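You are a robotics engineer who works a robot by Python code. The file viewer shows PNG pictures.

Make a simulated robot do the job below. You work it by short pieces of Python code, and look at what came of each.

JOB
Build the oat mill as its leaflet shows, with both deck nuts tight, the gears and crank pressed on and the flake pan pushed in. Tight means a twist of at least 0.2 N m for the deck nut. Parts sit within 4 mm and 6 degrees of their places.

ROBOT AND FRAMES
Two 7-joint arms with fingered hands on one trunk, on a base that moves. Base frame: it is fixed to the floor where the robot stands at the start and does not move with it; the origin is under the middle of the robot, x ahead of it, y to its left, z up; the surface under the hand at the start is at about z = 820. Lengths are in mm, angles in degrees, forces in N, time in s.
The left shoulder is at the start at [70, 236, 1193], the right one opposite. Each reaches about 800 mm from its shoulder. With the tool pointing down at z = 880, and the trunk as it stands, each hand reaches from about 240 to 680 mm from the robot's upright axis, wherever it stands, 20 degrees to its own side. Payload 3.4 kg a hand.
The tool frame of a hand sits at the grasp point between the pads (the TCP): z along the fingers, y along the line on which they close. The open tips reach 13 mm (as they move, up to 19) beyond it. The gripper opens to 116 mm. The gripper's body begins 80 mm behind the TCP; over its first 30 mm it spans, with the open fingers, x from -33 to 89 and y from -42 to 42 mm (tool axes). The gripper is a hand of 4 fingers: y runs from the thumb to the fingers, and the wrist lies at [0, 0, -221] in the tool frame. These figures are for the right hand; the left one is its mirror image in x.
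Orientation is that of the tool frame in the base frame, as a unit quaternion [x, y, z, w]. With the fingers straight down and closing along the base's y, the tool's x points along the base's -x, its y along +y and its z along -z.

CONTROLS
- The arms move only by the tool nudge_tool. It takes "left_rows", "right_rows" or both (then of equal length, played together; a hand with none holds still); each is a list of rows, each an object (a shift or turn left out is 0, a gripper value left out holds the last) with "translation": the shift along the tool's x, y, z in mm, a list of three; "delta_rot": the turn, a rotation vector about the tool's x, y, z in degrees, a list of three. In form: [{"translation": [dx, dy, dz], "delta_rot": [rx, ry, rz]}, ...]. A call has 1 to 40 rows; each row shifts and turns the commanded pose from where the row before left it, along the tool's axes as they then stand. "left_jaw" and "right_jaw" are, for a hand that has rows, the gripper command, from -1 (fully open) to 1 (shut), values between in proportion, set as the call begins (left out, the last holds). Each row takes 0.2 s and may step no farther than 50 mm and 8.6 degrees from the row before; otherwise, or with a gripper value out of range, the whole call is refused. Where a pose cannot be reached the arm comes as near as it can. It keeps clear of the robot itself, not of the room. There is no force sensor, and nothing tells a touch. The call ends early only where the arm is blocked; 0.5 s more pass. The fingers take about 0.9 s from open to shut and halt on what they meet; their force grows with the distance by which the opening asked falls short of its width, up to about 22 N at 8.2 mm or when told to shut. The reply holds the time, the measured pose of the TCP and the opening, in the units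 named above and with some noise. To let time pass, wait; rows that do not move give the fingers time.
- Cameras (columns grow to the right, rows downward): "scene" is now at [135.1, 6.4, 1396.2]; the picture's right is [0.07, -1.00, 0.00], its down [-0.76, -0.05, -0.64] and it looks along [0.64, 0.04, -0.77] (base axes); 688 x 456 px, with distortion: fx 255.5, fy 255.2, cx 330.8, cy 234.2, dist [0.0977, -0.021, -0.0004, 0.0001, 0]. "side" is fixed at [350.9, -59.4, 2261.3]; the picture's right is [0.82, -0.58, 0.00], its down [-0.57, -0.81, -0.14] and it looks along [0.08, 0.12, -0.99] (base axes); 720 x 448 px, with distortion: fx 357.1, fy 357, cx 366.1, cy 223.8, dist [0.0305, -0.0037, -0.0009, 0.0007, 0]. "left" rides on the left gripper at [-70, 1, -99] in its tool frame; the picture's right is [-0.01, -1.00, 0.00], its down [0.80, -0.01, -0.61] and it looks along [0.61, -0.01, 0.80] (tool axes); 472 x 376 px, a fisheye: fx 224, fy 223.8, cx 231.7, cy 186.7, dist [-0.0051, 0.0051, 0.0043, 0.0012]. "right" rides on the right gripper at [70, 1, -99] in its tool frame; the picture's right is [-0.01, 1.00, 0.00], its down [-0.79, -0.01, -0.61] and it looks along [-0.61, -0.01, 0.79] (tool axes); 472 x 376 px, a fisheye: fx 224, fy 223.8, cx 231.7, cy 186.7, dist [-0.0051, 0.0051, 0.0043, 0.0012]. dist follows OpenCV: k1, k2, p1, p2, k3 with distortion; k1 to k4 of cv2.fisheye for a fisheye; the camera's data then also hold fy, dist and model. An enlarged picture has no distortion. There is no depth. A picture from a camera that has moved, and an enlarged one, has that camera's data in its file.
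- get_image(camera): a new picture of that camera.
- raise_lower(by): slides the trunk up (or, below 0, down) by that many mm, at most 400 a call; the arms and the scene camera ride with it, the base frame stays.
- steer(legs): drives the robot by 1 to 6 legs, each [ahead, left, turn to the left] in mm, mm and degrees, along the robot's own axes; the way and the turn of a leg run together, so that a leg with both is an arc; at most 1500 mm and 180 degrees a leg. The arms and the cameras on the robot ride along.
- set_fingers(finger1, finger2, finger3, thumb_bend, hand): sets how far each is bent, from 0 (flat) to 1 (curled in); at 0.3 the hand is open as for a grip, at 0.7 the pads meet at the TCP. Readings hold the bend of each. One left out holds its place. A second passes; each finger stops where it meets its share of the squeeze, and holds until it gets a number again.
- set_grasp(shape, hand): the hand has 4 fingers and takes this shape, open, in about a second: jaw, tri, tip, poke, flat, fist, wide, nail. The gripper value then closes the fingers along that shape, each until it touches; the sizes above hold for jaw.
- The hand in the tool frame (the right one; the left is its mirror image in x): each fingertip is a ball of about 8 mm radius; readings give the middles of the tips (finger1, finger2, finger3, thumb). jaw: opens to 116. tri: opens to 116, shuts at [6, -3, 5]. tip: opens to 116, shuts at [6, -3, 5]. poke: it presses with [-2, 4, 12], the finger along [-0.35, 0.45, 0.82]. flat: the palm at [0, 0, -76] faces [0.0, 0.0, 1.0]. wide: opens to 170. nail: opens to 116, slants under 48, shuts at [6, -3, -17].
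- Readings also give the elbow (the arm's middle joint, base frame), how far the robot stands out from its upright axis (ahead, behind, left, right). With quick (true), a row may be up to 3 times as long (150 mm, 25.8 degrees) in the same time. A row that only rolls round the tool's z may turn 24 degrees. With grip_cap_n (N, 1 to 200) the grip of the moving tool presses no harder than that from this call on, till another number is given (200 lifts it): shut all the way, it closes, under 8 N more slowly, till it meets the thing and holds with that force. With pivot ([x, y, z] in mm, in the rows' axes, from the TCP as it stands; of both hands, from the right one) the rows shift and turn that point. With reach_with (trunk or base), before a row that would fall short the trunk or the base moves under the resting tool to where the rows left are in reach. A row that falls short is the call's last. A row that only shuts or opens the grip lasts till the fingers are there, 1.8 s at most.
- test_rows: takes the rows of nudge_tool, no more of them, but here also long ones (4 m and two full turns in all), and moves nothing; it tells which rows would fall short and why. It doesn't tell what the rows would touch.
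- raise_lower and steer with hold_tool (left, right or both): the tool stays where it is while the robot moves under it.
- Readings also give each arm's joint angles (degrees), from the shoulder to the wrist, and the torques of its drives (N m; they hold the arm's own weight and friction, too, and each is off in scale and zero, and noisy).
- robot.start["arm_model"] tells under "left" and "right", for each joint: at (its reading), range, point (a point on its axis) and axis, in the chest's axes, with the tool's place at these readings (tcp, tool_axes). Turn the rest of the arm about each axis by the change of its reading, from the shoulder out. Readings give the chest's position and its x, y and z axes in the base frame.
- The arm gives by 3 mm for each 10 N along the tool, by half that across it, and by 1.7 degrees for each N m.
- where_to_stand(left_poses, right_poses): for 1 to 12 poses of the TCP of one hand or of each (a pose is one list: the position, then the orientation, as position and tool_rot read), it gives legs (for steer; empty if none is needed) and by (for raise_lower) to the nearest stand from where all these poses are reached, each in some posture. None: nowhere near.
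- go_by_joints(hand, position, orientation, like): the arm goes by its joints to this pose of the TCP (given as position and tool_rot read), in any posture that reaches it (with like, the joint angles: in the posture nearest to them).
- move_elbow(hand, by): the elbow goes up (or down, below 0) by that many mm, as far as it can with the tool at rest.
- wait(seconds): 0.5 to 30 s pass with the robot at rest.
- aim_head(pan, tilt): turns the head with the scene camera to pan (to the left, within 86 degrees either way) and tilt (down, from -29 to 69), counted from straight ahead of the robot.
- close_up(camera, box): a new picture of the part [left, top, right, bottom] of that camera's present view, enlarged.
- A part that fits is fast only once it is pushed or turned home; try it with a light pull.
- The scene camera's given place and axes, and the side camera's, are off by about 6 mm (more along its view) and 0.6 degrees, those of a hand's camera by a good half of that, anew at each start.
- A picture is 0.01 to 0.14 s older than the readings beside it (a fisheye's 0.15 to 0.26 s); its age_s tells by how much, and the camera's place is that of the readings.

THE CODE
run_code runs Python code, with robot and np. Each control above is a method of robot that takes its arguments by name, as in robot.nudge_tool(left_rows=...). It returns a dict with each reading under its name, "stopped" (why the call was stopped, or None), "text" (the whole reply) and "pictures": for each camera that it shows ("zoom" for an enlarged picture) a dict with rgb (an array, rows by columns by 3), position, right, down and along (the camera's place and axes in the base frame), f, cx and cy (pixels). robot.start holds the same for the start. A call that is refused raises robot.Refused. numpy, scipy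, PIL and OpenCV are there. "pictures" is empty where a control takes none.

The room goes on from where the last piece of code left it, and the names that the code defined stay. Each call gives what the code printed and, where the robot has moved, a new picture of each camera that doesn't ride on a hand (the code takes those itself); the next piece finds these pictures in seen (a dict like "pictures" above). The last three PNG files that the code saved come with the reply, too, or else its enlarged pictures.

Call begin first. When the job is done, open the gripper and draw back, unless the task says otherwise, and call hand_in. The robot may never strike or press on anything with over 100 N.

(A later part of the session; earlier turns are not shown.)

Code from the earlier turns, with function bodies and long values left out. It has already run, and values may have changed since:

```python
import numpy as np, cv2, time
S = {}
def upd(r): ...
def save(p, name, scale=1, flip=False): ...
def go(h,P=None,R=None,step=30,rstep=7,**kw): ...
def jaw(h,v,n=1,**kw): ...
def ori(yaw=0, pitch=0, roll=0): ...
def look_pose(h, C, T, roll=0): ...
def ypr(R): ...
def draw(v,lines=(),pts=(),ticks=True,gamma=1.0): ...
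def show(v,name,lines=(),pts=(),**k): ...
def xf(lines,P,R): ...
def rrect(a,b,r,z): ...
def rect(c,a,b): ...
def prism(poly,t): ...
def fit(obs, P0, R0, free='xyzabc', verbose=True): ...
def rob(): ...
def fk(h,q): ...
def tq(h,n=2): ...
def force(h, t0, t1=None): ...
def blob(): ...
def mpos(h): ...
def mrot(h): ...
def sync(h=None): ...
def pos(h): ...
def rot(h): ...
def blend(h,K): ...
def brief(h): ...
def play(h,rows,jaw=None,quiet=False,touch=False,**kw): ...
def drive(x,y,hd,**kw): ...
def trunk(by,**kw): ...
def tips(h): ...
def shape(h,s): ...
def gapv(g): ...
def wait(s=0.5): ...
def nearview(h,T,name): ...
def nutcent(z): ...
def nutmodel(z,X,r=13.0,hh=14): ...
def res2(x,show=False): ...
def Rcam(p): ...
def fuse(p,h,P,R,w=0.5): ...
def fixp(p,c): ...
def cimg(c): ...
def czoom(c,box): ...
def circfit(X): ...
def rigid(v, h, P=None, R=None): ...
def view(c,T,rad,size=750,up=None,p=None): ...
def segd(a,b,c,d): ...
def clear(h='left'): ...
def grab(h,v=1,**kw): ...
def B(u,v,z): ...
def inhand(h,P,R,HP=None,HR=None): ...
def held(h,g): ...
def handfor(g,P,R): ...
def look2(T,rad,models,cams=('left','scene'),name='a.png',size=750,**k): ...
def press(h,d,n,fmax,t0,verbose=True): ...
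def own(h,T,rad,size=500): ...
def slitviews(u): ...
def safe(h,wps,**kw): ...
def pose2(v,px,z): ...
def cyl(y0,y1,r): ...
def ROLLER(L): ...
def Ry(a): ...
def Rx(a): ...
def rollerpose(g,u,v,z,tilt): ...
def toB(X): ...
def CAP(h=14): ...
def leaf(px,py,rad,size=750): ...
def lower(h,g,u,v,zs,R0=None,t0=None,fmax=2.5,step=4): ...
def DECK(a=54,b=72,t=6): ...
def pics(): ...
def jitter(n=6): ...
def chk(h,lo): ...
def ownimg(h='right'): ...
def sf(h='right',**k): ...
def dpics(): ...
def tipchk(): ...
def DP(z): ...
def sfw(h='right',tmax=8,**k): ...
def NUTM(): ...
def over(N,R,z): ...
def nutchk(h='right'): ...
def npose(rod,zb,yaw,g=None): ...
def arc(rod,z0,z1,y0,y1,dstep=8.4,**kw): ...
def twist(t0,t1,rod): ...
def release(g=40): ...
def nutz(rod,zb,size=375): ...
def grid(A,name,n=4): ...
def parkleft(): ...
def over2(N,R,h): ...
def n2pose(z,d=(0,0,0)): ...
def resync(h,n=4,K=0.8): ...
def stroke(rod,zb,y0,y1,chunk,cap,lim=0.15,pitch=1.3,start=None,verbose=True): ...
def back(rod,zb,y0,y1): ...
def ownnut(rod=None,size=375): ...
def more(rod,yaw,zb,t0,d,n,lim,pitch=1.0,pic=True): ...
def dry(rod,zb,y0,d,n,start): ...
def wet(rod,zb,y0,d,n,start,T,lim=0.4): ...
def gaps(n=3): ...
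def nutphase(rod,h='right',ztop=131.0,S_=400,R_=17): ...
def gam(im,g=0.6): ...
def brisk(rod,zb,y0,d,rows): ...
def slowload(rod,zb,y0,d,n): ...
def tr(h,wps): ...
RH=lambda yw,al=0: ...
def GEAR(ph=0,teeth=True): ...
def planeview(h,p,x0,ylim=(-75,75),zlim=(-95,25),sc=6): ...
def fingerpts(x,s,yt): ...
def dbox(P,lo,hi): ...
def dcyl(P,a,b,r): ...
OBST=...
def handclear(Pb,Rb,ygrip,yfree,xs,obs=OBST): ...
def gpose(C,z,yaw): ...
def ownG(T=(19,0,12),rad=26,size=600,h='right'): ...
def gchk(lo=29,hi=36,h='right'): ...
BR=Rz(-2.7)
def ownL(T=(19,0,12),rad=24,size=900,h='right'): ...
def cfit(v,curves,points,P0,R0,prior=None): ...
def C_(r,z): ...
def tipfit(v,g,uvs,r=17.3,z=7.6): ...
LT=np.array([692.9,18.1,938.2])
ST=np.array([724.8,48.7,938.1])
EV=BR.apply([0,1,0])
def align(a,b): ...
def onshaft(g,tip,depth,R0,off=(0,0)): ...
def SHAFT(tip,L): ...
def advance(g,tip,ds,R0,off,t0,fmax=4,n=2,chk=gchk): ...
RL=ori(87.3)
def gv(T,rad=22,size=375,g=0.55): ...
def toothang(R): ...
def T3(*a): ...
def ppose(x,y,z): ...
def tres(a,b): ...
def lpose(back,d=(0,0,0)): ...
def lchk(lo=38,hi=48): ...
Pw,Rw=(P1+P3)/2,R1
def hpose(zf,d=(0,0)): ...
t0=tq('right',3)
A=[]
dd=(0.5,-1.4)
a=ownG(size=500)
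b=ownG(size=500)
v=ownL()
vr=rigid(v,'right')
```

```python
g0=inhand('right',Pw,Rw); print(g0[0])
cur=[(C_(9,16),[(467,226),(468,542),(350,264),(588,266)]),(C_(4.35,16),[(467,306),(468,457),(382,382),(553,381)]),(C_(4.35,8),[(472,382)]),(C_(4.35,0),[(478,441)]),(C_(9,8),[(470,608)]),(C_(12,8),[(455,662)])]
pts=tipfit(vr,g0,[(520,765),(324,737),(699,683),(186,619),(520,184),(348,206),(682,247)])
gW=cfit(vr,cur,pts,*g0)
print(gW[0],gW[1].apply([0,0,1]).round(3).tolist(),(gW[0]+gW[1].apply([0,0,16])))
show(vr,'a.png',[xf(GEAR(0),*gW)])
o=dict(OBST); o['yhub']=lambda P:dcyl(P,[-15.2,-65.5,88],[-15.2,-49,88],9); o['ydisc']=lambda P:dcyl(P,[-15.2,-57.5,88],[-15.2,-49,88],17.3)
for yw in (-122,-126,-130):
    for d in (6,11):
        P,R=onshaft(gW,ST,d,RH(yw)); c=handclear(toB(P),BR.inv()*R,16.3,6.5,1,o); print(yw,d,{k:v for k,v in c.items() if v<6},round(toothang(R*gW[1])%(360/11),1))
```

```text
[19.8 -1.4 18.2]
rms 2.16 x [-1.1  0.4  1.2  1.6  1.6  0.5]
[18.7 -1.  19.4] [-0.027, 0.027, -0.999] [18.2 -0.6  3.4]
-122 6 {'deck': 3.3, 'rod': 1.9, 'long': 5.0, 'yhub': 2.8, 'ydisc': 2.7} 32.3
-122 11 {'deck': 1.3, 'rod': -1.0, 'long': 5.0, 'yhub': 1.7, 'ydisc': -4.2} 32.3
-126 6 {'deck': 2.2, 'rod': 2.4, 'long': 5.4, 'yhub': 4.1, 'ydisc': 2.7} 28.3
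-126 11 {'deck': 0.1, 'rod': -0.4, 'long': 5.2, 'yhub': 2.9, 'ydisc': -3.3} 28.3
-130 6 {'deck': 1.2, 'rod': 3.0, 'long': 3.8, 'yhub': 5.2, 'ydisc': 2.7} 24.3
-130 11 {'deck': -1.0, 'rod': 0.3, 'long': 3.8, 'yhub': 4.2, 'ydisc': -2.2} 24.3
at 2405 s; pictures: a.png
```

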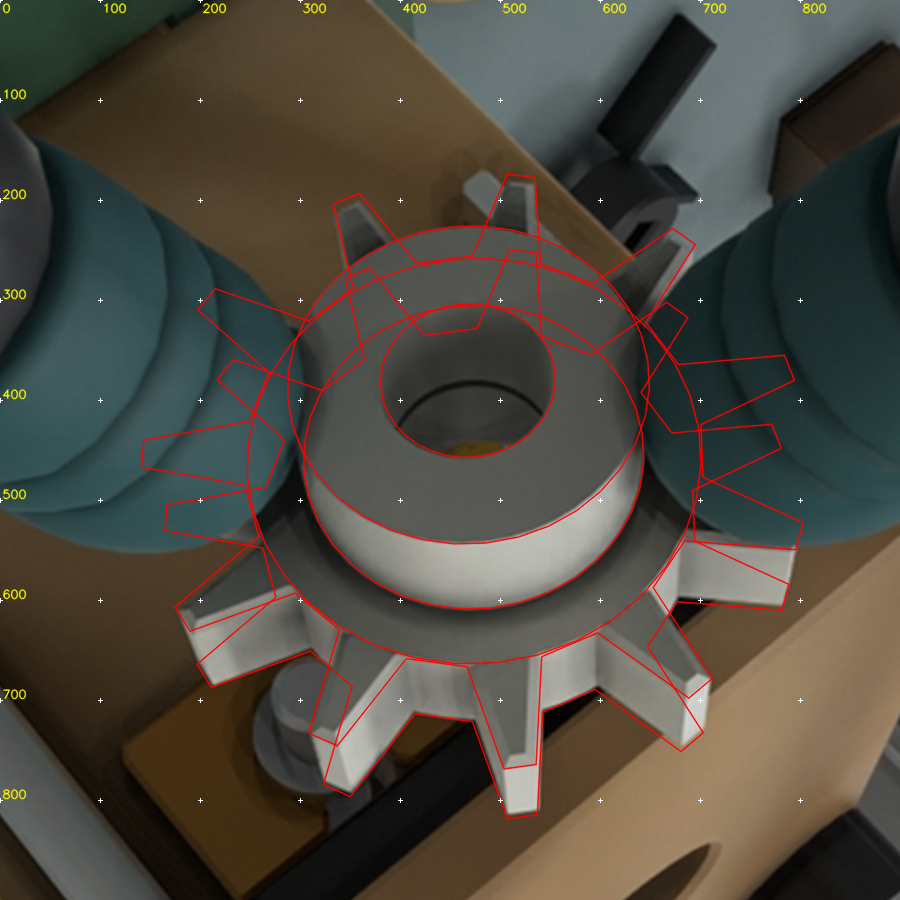

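```python
RW0=RH(-127)
go('right',*onshaft(gW,ST,-55,RW0),step=8,rstep=3,quiet=True,touch=True); print(gchk()); resync('right')
go('right',*onshaft(gW,ST,-40,RW0),step=6,quiet=True,touch=True); wait(0.4); t0=tq('right',2)
a=view('right',ST+[-12,0,0],40,750)
go('right',*onshaft(gW,ST,-14,RW0),step=6,quiet=True,touch=True); wait(0.4); print(gchk(),BR.inv().apply(force('right',t0,tq('right',2))[0]))
b=view('right',ST+[-12,0,0],40,750)
RYl=BR*Rx(90)
LYG=xf(GEAR(6.2),LT+EV*43.7,RYl)
save(np.hstack([draw(x,[SHAFT(LT,43.7)+SHAFT(ST,10.9),LYG[4:]],gamma=0.6) for x in(a,b)]),'a.png')
```

```text
32.5
Traceback (most recent call last):
  File "code259", line 3, in <module>
    go('right',*onshaft(gW,ST,-40,RW0),step=6,quiet=True,touch=True); wait(0.4); t0=tq('right',2)
                                                                      ~~~~^^^^^
Refused: 0.4 is not a number from 0.5 to 30
at 2410 s; pictures: scene, side
```

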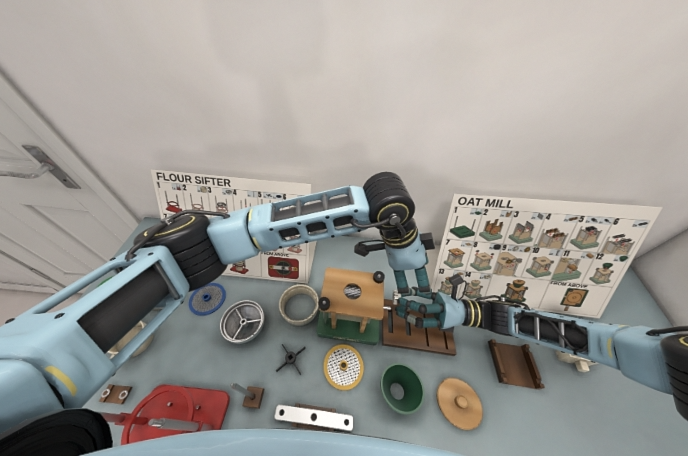

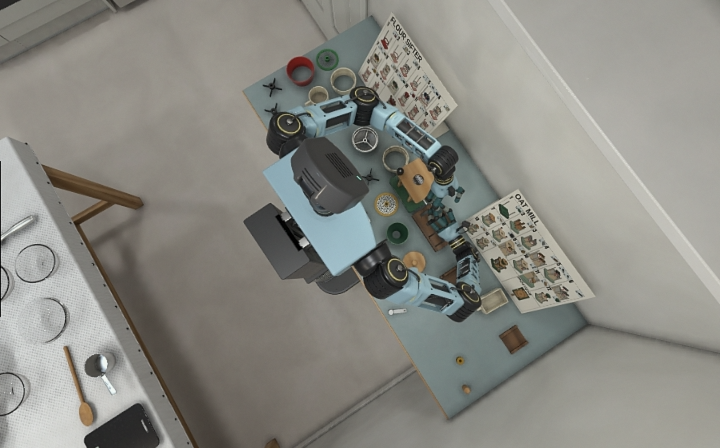

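```python
jaw('left',gapv(40),n=2,quiet=True,grip_cap_n=200)
safe('left',[(B(1,-30,215),ori(87.3,10)),(B(1,0,165),RL)],quiet=True); print(gchk(),clear('left'))
t0=tq('right',2)
a=view('right',ST+[-12,0,0],40,750)
go('right',*onshaft(gW,ST,-14,RW0),step=6,quiet=True,touch=True); wait(0.5); print(gchk(),BR.inv().apply(force('right',t0,tq('right',2))[0]))
b=view('right',ST+[-12,0,0],40,750)
RYl=BR*Rx(90)
LYG=xf(GEAR(6.2),LT+EV*43.7,RYl)
save(np.hstack([draw(x,[SHAFT(LT,43.7)+SHAFT(ST,10.9),LYG[5:]],gamma=0.6) for x in(a,b)]),'a.png')
```

```text
32.9 [146, 189, 234]
32.9 [-0.   1.5 -0.1]
at 2417 s; pictures: scene, side, a.png
```

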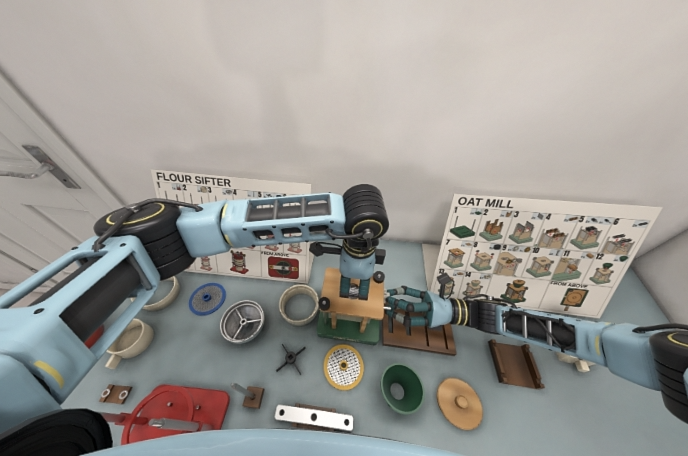

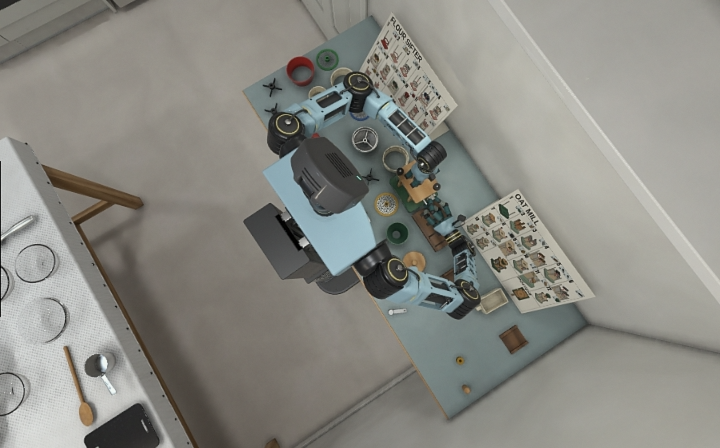

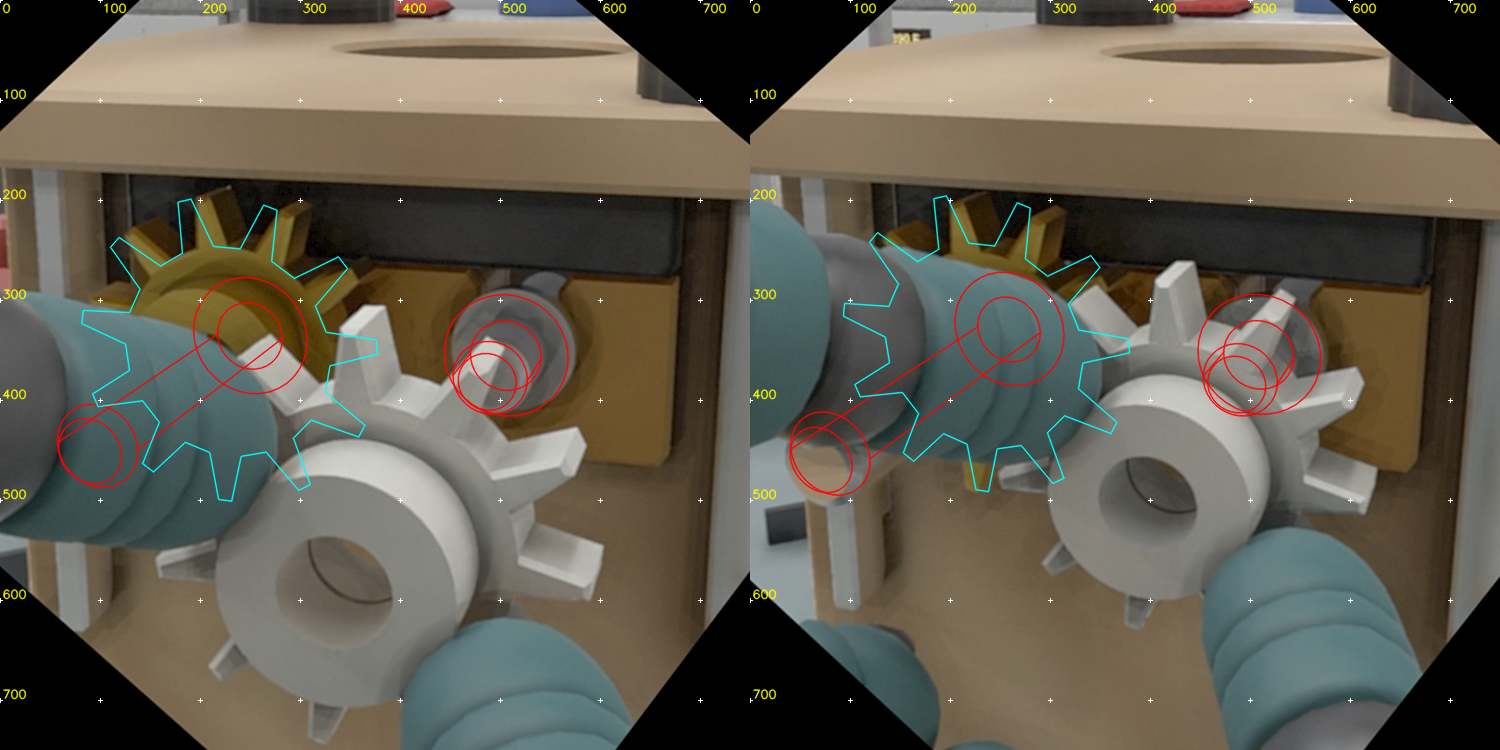

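```python
RW0=RH(-124); off=[0.3,0.2]
go('right',*onshaft(gW,ST,-10,RW0,off),step=4,rstep=2,quiet=True,touch=True); resync('right')
go('right',*onshaft(gW,ST,-4,RW0,off),step=3,quiet=True,touch=True); t0=tq('right',3)
A=[gv(ST+[-8,-8,0],32,500)]
for d in (-1,1,3,5):
    dd_,blk=advance(gW,ST,[d],RW0,off,t0,fmax=2.2)
    A.append(gv(ST+[-8,-8,0],32,500))
    if blk: break
save(np.hstack(A[:3]),'a.png')
if len(A)>3: save(np.hstack(A[3:]),'b.png')
```

```text
-1 [ 0.   0.  -0.1] [-1.   0.1 -0.7] 32.9
1 [-0.   0.4 -0. ] [-1.  -1.1 -1.4] 32.9
3 [ 0.   0.6 -0. ] [-0.4 -0.9 -0.8] 32.9
5 [ 0.   0.4 -0.2] [-1.3 -0.3 -0.2] 32.9
at 2429 s; pictures: scene, side, a.png, b.png
```

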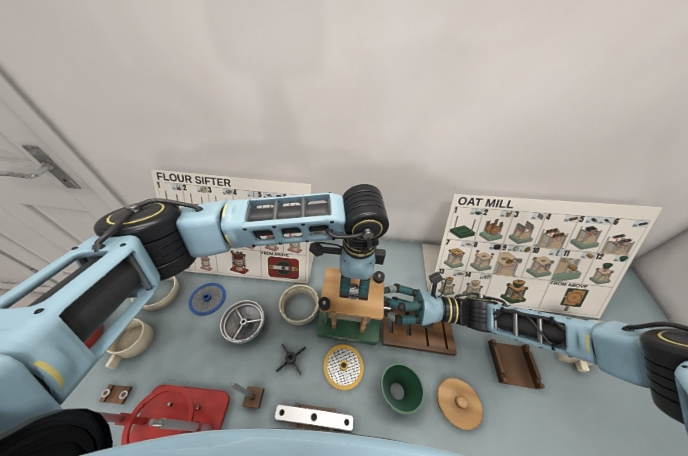

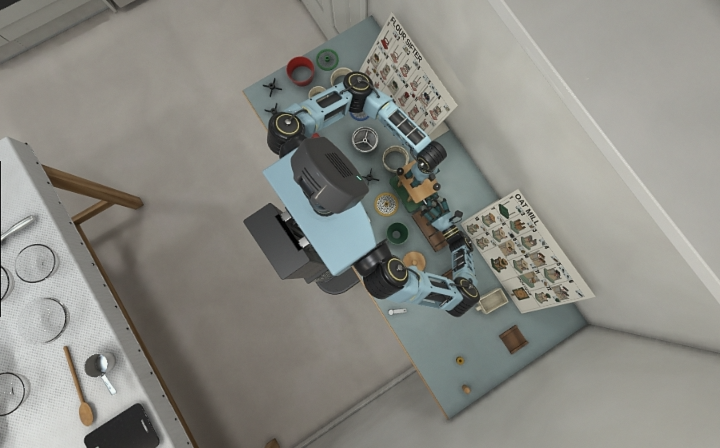

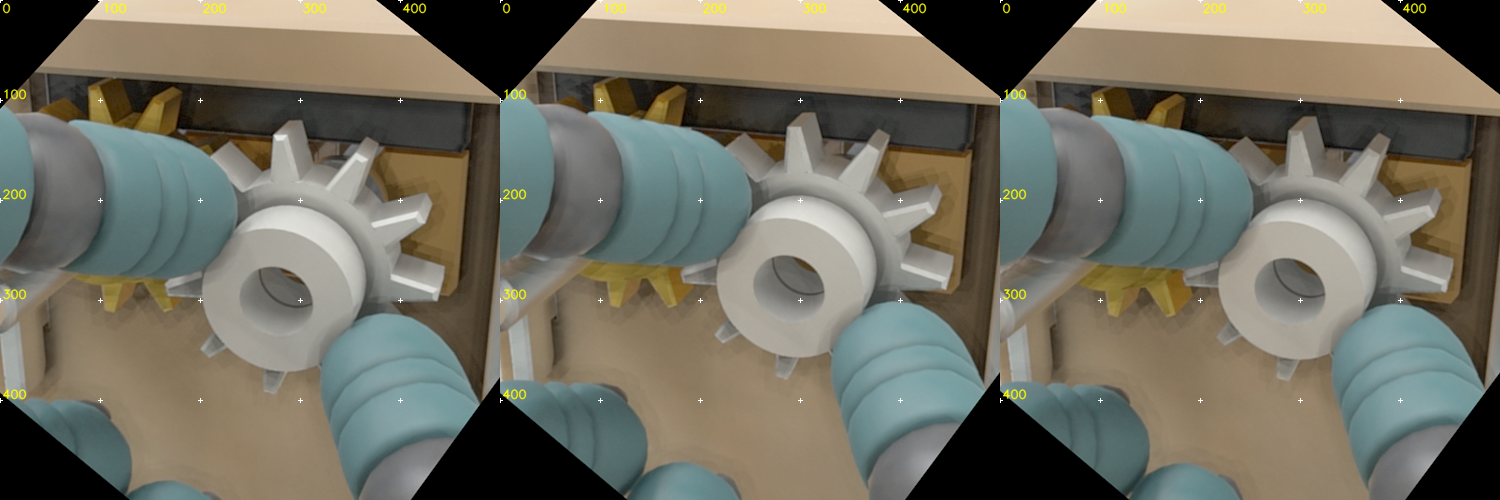

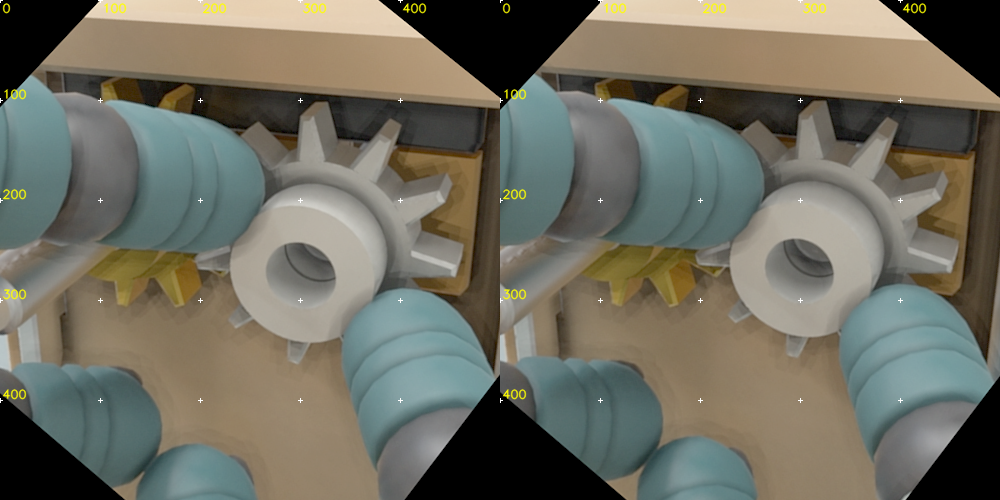

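```python
A=[]
for d in (7,9,11,13,15):
    dd_,blk=advance(gW,ST,[d],RW0,off,t0,fmax=4,chk=lambda:gchk(25,38))
    A.append(gv(ST+[-8,0,0],32,500))
    if blk: break
save(np.hstack(A[:3]),'a.png')
if len(A)>3: save(np.hstack(A[3:]),'b.png')
```

```text
7 [-0.   0.1 -0.2] [-1.  -0.8 -1.4] 32.9
9 [ 0.1  0.6 -0.2] [-1.  -0.2  0.1] 32.9
11 [-0.3  1.  -0.2] [-1.3 -0.4 -0.2] 32.9
13 [-0.5  1.8  0.1] [ 1.  -1.8 -0.5] 32.9
15 [0.3 3.9 0.2] [-1.  -2.2  0. ] 32.9
at 2437 s; pictures: scene, side, a.png, b.png
```

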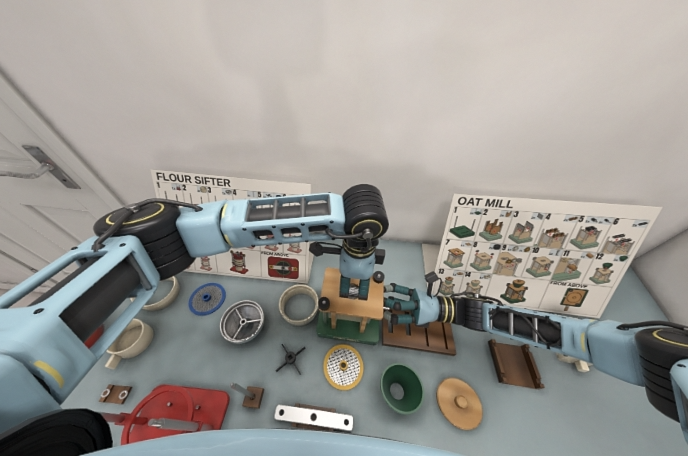

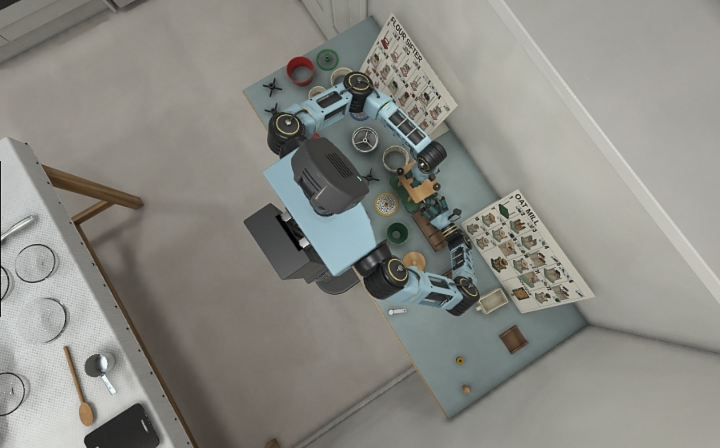

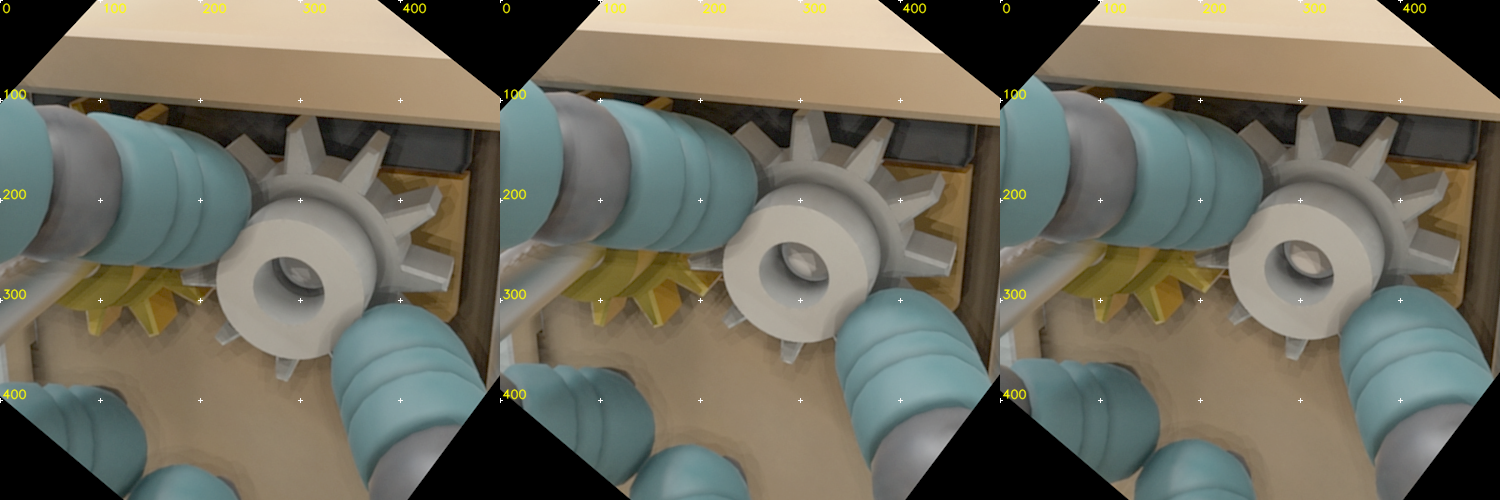

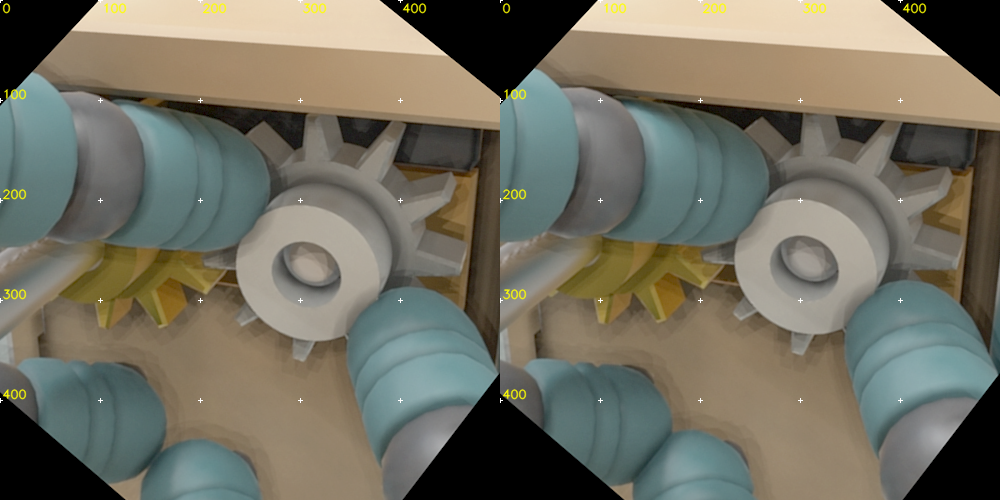

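```python
def holddown(fz=22,c=(1,0)):
    resync('left',n=2)
    go('left',B(c[0],c[1],135),RL,step=10,quiet=True,touch=True); tL=tq('left',3)
    for z in (130,126,123,121,119,117):
        go('left',B(c[0],c[1],z),RL,step=3,quiet=True,touch=True); F,tw=force('left',tL,tq('left',1))
        if F[2]<-fz: break
    print('left',z,F); return tL
go('right',*onshaft(gW,ST,13.5,RW0,off),step=3,quiet=True,touch=True)
tL=holddown(20)
A=[]
for d in (15,17,19,21,23):
    dd_,blk=advance(gW,ST,[d],RW0,off,t0,fmax=11,chk=lambda:gchk(25,38))
    A.append(gv(ST+[-4,0,0],22,375))
    if blk: break
save(np.hstack(A[:4]),'a.png')
```

```text
left 123 [  0.   -1.8 -22.2]
15 [-0.5  5.3 -0.7] [-2.  -1.6  0.3] 32.0
17 [-1.2  6.4 -0.2] [-0.8 -1.8 -0.4] 32.5
19 [-1.  10.   0.6] [-0.3 -5.4  0.2] 32.5
21 [-1.3 12.3  0.5] [-1.8 -6.1 -0.9] 31.4
at 2451 s; pictures: scene, side, a.png
```

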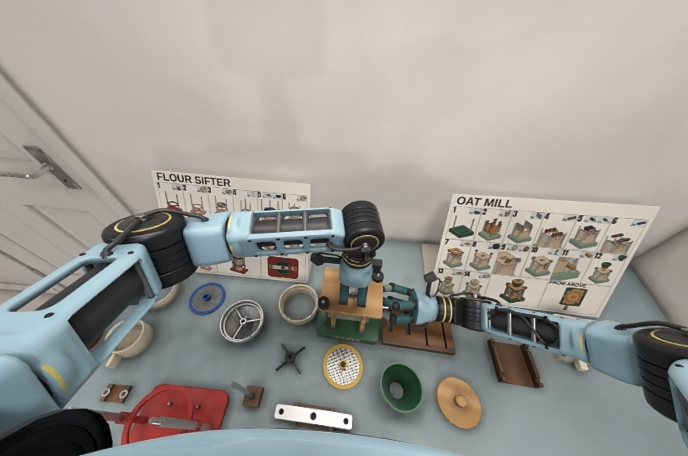

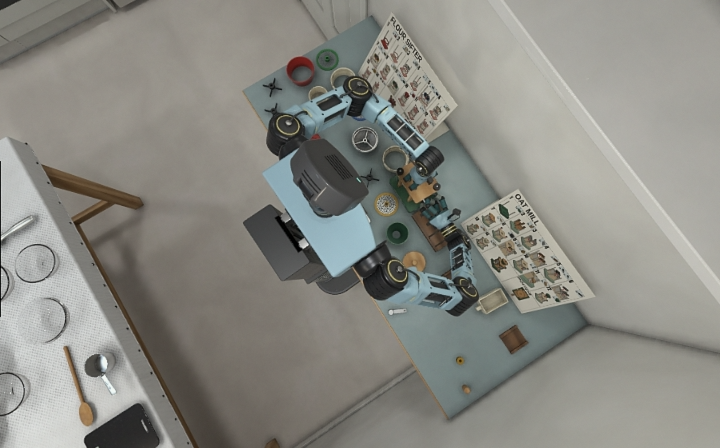

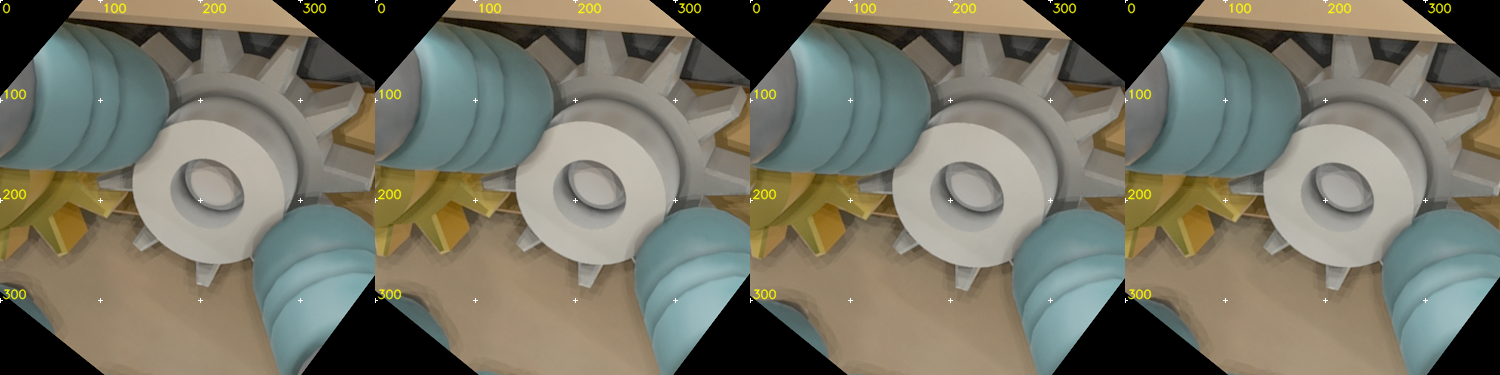

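```python
A=[]
for d in (16,13,11,9.5,8,6.5):
    go('right',*onshaft(gW,ST,d,RW0,off),step=3,quiet=True,touch=True); F,tw=force('right',t0,tq('right',2)); Fb=BR.inv().apply(F)
    print(d,Fb,'real depth',round((mpos('right')+mrot('right').apply(gW[0])-ST)@EV,1),S['right_fingertips'][0],S['right_fingertips'][3])
    A.append(gv(ST+[-4,0,0],22,375))
    if S['right_fingertips'][0][1]-S['right_fingertips'][3][1]<25: break
save(np.hstack(A[:3]),'a.png')
if len(A)>3: save(np.hstack(A[3:]),'b.png')
```

```text
16 [-1.1  4.6  1.3] real depth 14.0 [19.3, 15.2, 5.0] [19.3, -16.2, 4.1]
13 [-0.1  0.7  0.9] real depth 11.9 [19.3, 15.2, 5.0] [19.3, -16.2, 4.1]
11 [-0.   0.   0.3] real depth 10.6 [19.3, 15.2, 5.0] [18.8, -16.2, 4.4]
9.5 [ 0.1 -0.6 -0. ] real depth 9.5 [19.3, 15.2, 5.0] [19.3, -16.2, 5.2]
8 [ 0.2 -1.3  0.8] real depth 6.6 [19.3, 15.2, 5.0] [19.8, -16.3, 4.1]
6.5 [ 0.  -0.4  0. ] real depth 6.9 [18.3, 14.7, 6.2] [18.3, -16.3, 4.0]
at 2463 s; pictures: scene, side, a.png, b.png
```

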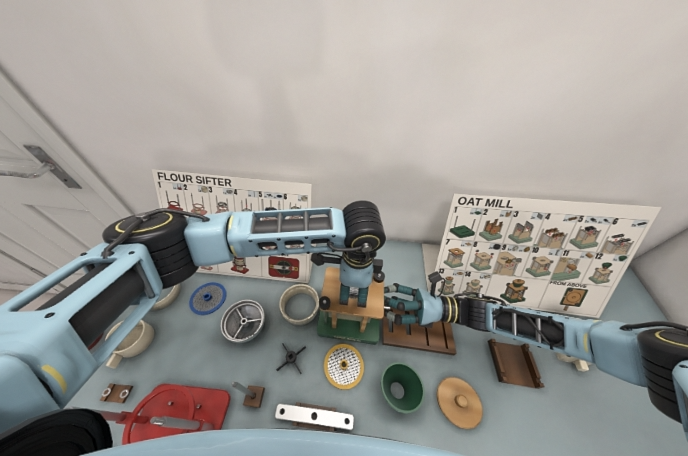

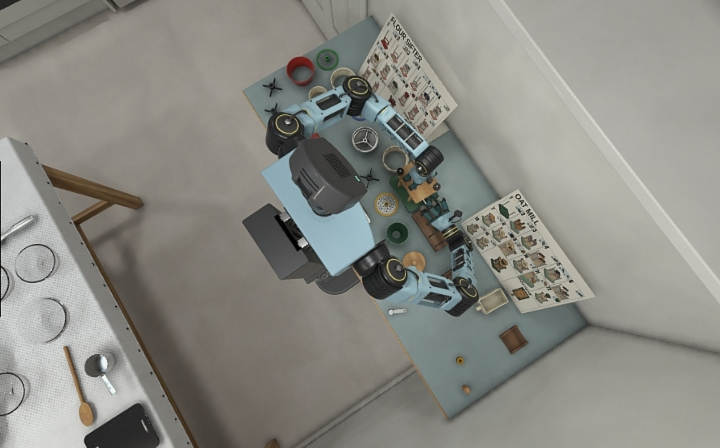

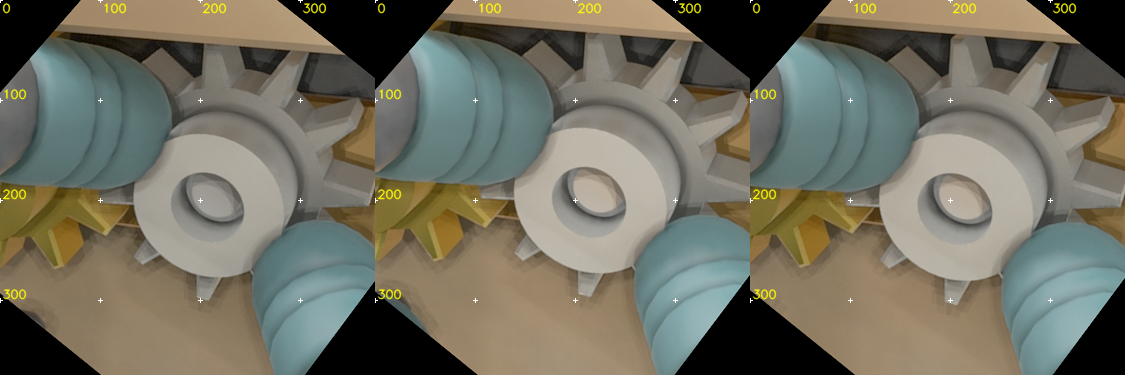

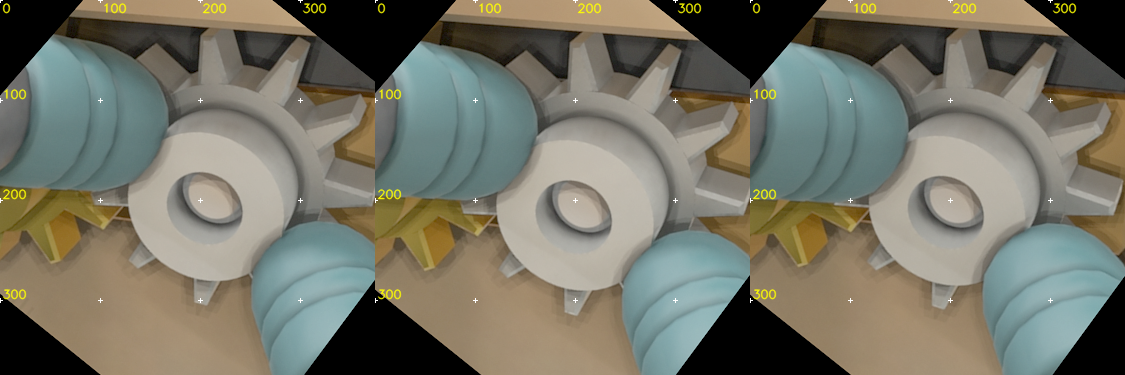

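```python
def hubview(g=0.7): return draw(ownG((18.5,-0.7,4),11,500),gamma=g)
a=hubview(); wa=gv(ST+[-15,0,0],45,500)
for d in (9,12,15,18):
    go('right',*onshaft(gW,ST,d,RW0,off),step=3,quiet=True,touch=True); F,tw=force('right',t0,tq('right',2)); print(d,BR.inv().apply(F),'real depth',round((mpos('right')+mrot('right').apply(gW[0])-ST)@EV,1),gchk(10,40))
    if d==9: b=hubview()
c=hubview(); wc=gv(ST+[-15,0,0],45,500)
save(np.hstack([a,b,c]),'a.png'); save(np.hstack([wa,wc]),'b.png')
```

```text
9 [ 0.1  0.9 -0.5] real depth 7.5 30.0
12 [-0.   1.  -0.2] real depth 10.4 30.0
15 [ 0.1  4.5 -0.9] real depth 12.1 29.6
18 [-0.2  8.7 -1.8] real depth 13.5 29.6
at 2471 s; pictures: scene, side, a.png, b.png
```

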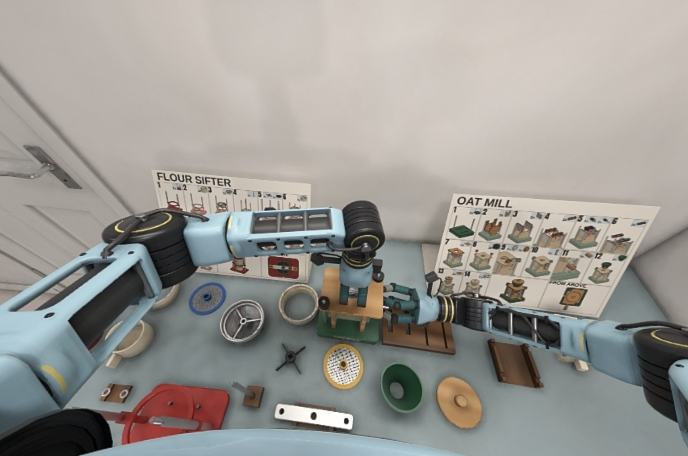

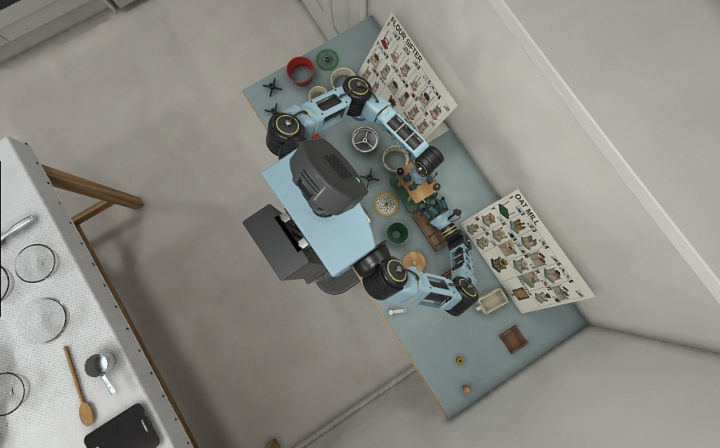

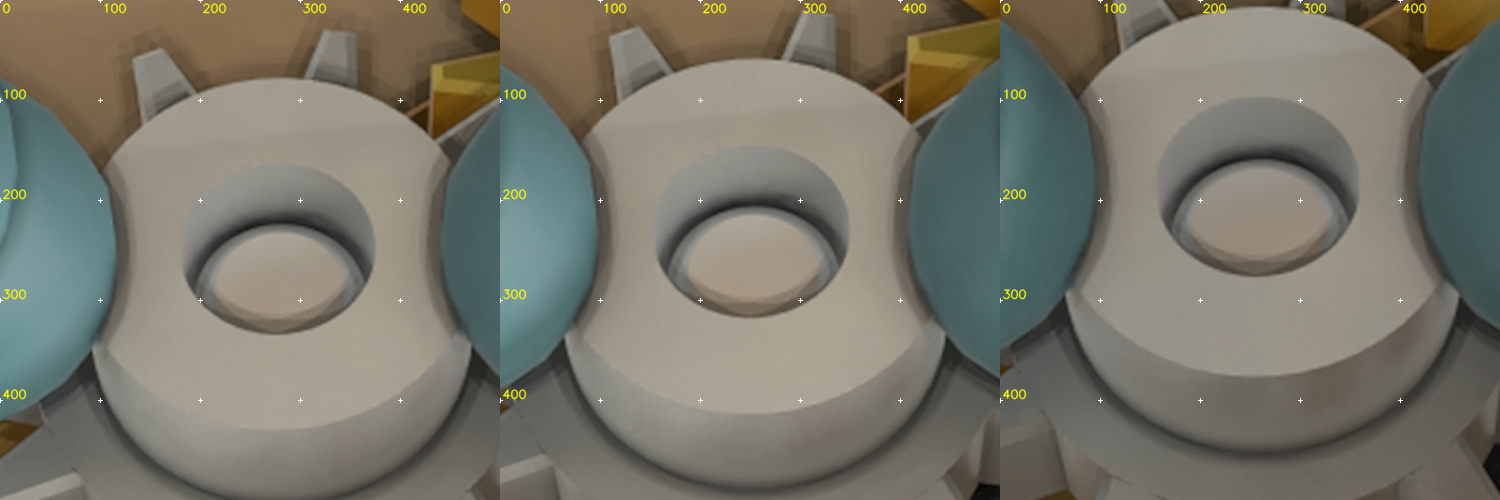

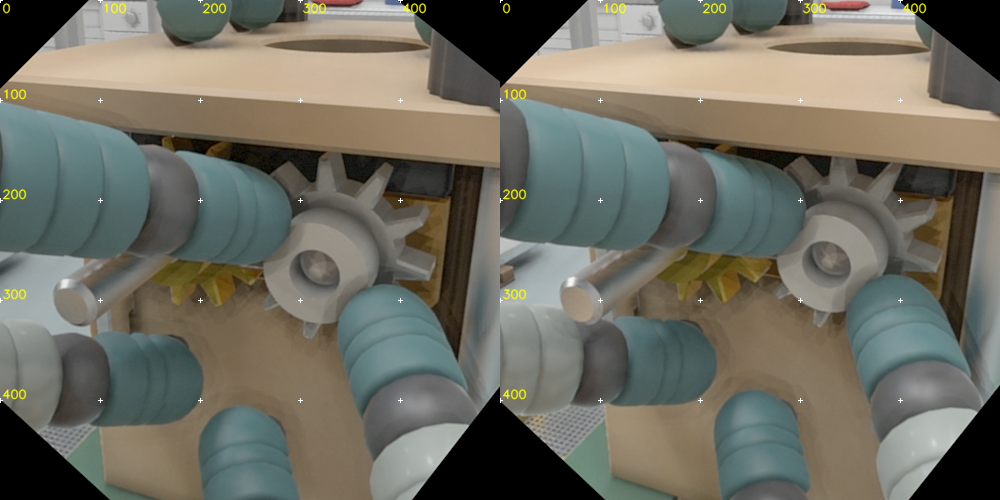

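```python
go('right',*onshaft(gW,ST,11.5,RW0,off),step=3,quiet=True,touch=True)
jaw('right',gapv(21),n=4,quiet=True,touch=True,grip_cap_n=200); print(S['right_fingertips'])
assert S['right_fingertips'][0][1]-S['right_fingertips'][3][1]>34.5
go('right',*onshaft(gW,ST,-2,RW0,off),step=3,quiet=True,touch=True)
go('right',*onshaft(gW,ST,-60,RW0,off),step=8,quiet=True,touch=True)
go('left',B(1,0,190),RL,step=8,quiet=True,touch=True)
jaw('right',gapv(70),n=2,quiet=True)
safe('right',[(B(0,-140,66),RH(-90))],quiet=True); wait(0.5)
GV=view('right',B(0,-55,88),45,900); save(draw(GV,[SHAFT(LT,43.7)[:2]+SHAFT(ST,10.9)[:1]],gamma=0.7),'a.png')
```

```text
[[19.2, 18.1, 4.4], [-18.8, 18.2, 4.6], [-19.2, -17.8, 5.3], [19.4, -18.9, 4.9]]
at 2483 s; pictures: scene, side, a.png
```

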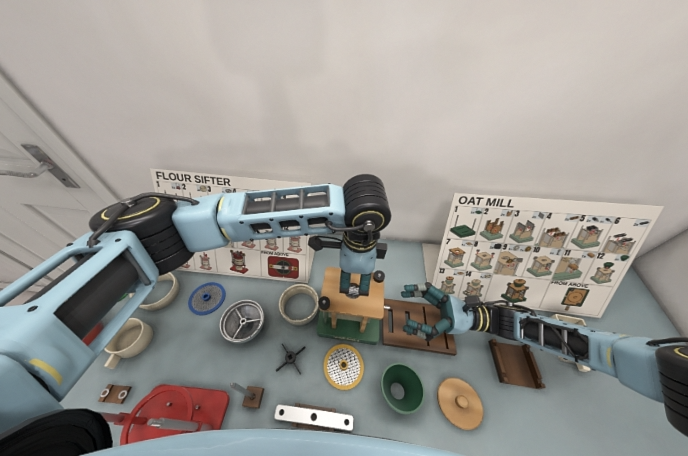

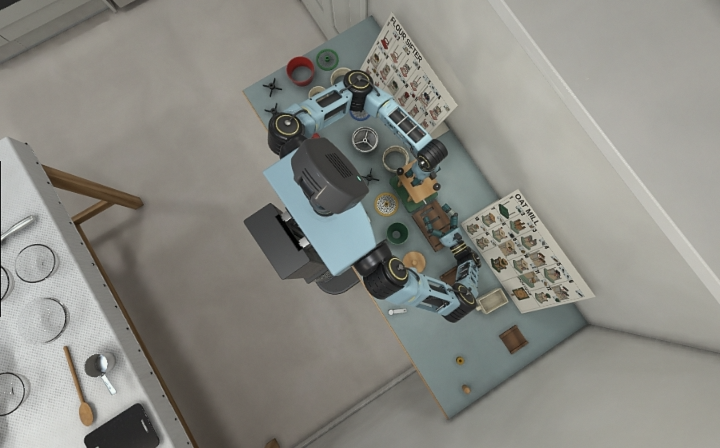

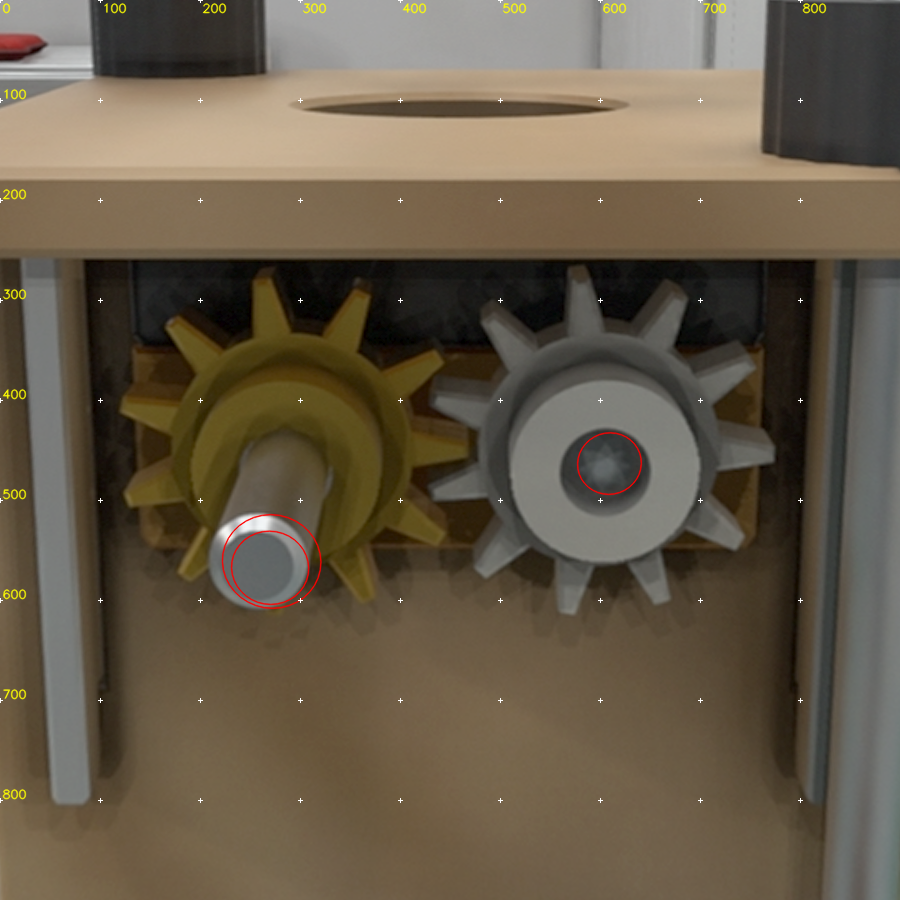

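```python
safe('left',[([700,200,1120],ori(88,10)),([660,290,1190],ori(89,15))],quiet=True)
safe('right',[(B(0,-170,110),RH(-45)),([680,-140,990],BR*Rx(60)*ori(-10)),([690,-200,1020],ori(15,0))],quiet=True)
drive(50,50,0); upd(robot.aim_head(pan=-25,tilt=55)); print(clear('left'))
safe('right',[([420,-262,960],ori(20))],quiet=True); wait(0.5); print(S['right_joint angles'])
K0=view('scene',[398,-262,830],70,750); K1=view('right',[398,-262,830],60,750); show([K0,K1],'a.png',[])
```

```text
robot [48.3 48.4  0.1] None out [421.0, 263.0, 533.0, 571.0]
right p=[ 419.7 -288.7 1020.6] meas-p=[0. 0. 0.] ypr=[14.7  0.   0. ] dR=[0. 0. 0.] gap=70.2 j=[65, 85, -79, 124, -100, 80, 115] elbow=[171, -456, 1301]
left p=[ 393.5  200.3 1189.8] meas-p=[0. 0. 0.] ypr=[89.2 14.9  0.3] dR=[0. 0. 0.] gap=40.2 j=[72, 60, -52, 132, -77, 98, 71] elbow=[268, 513, 1288]
[221, 231, 179]
[58.5, 77.5, -82.7, 120.5, -108.3, 73.4, 115.1]
at 2497 s; pictures: scene, side, a.png
```

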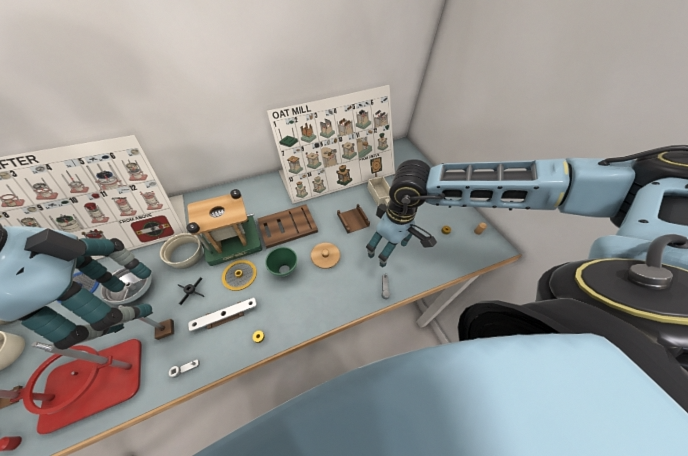

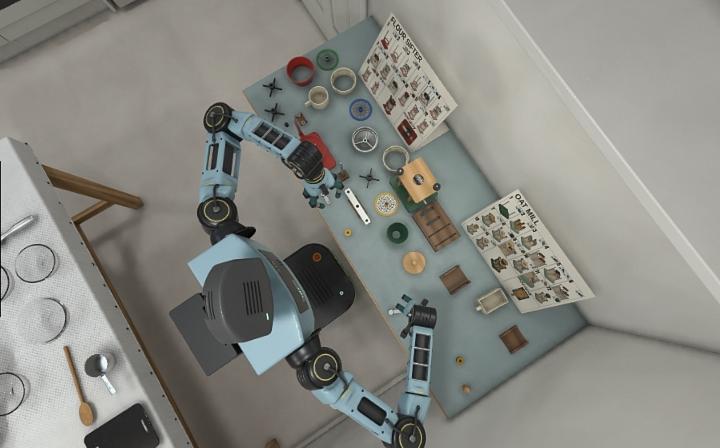

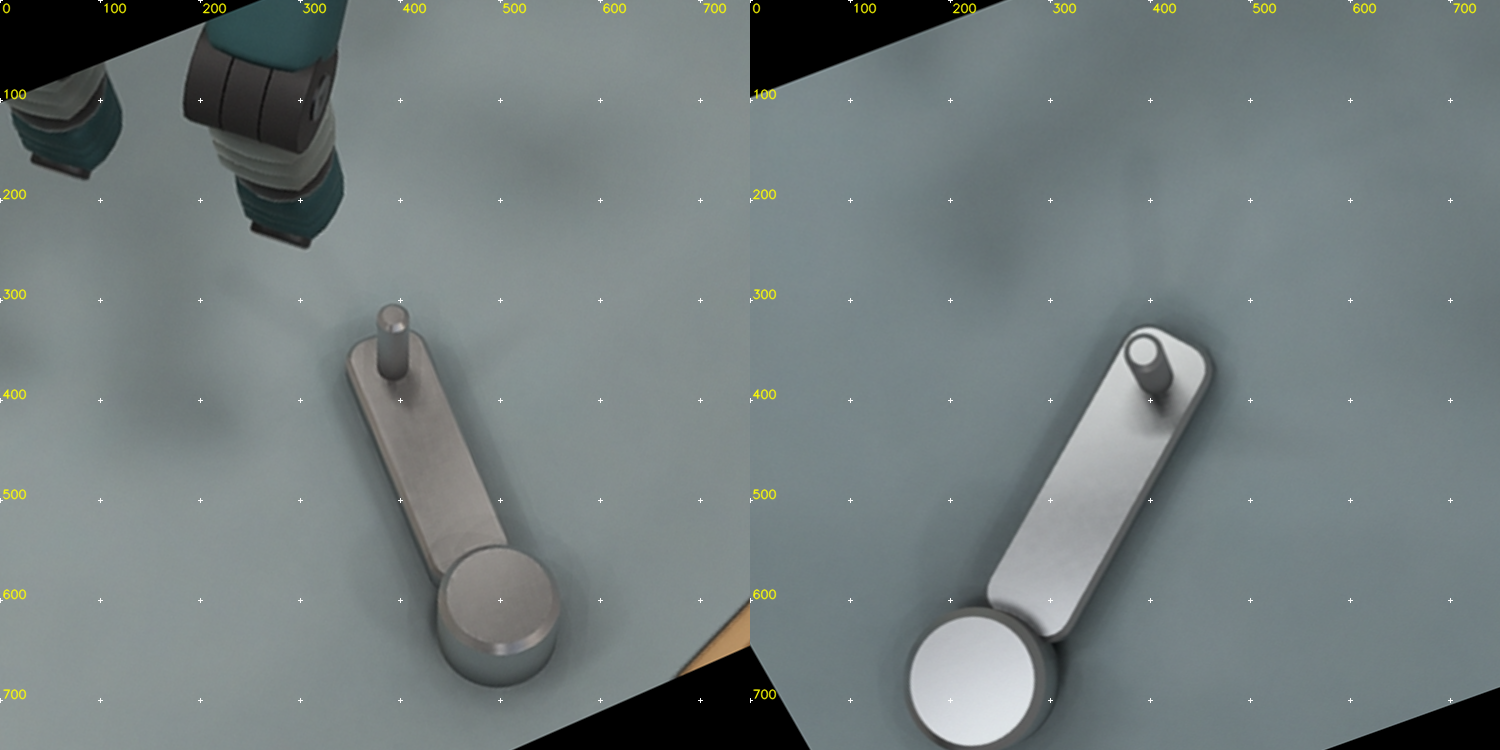

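```python
KC=np.array([385,-255,830.])
P,R=look_pose('right',KC+[-70,-160,95],KC); print(P,ypr(R))
w=[(P+[0,0,50],R),(P+[0,0,8],R)]
print(tr('right',w)); assert P[2]>845
safe('right',w,quiet=True); wait(0.5); print(S['right_joint angles'])
K2=view('right',KC,48,1000); show(K2,'a.png',[])
```

```text
[ 357.1 -319.5  863.3] [ 66.6 -24.1   0.2]
every row is in reach
[44.6, 92.1, -95.2, 108.3, -73.5, 28.3, 18.8]
at 2500 s; pictures: scene, side, a.png
```

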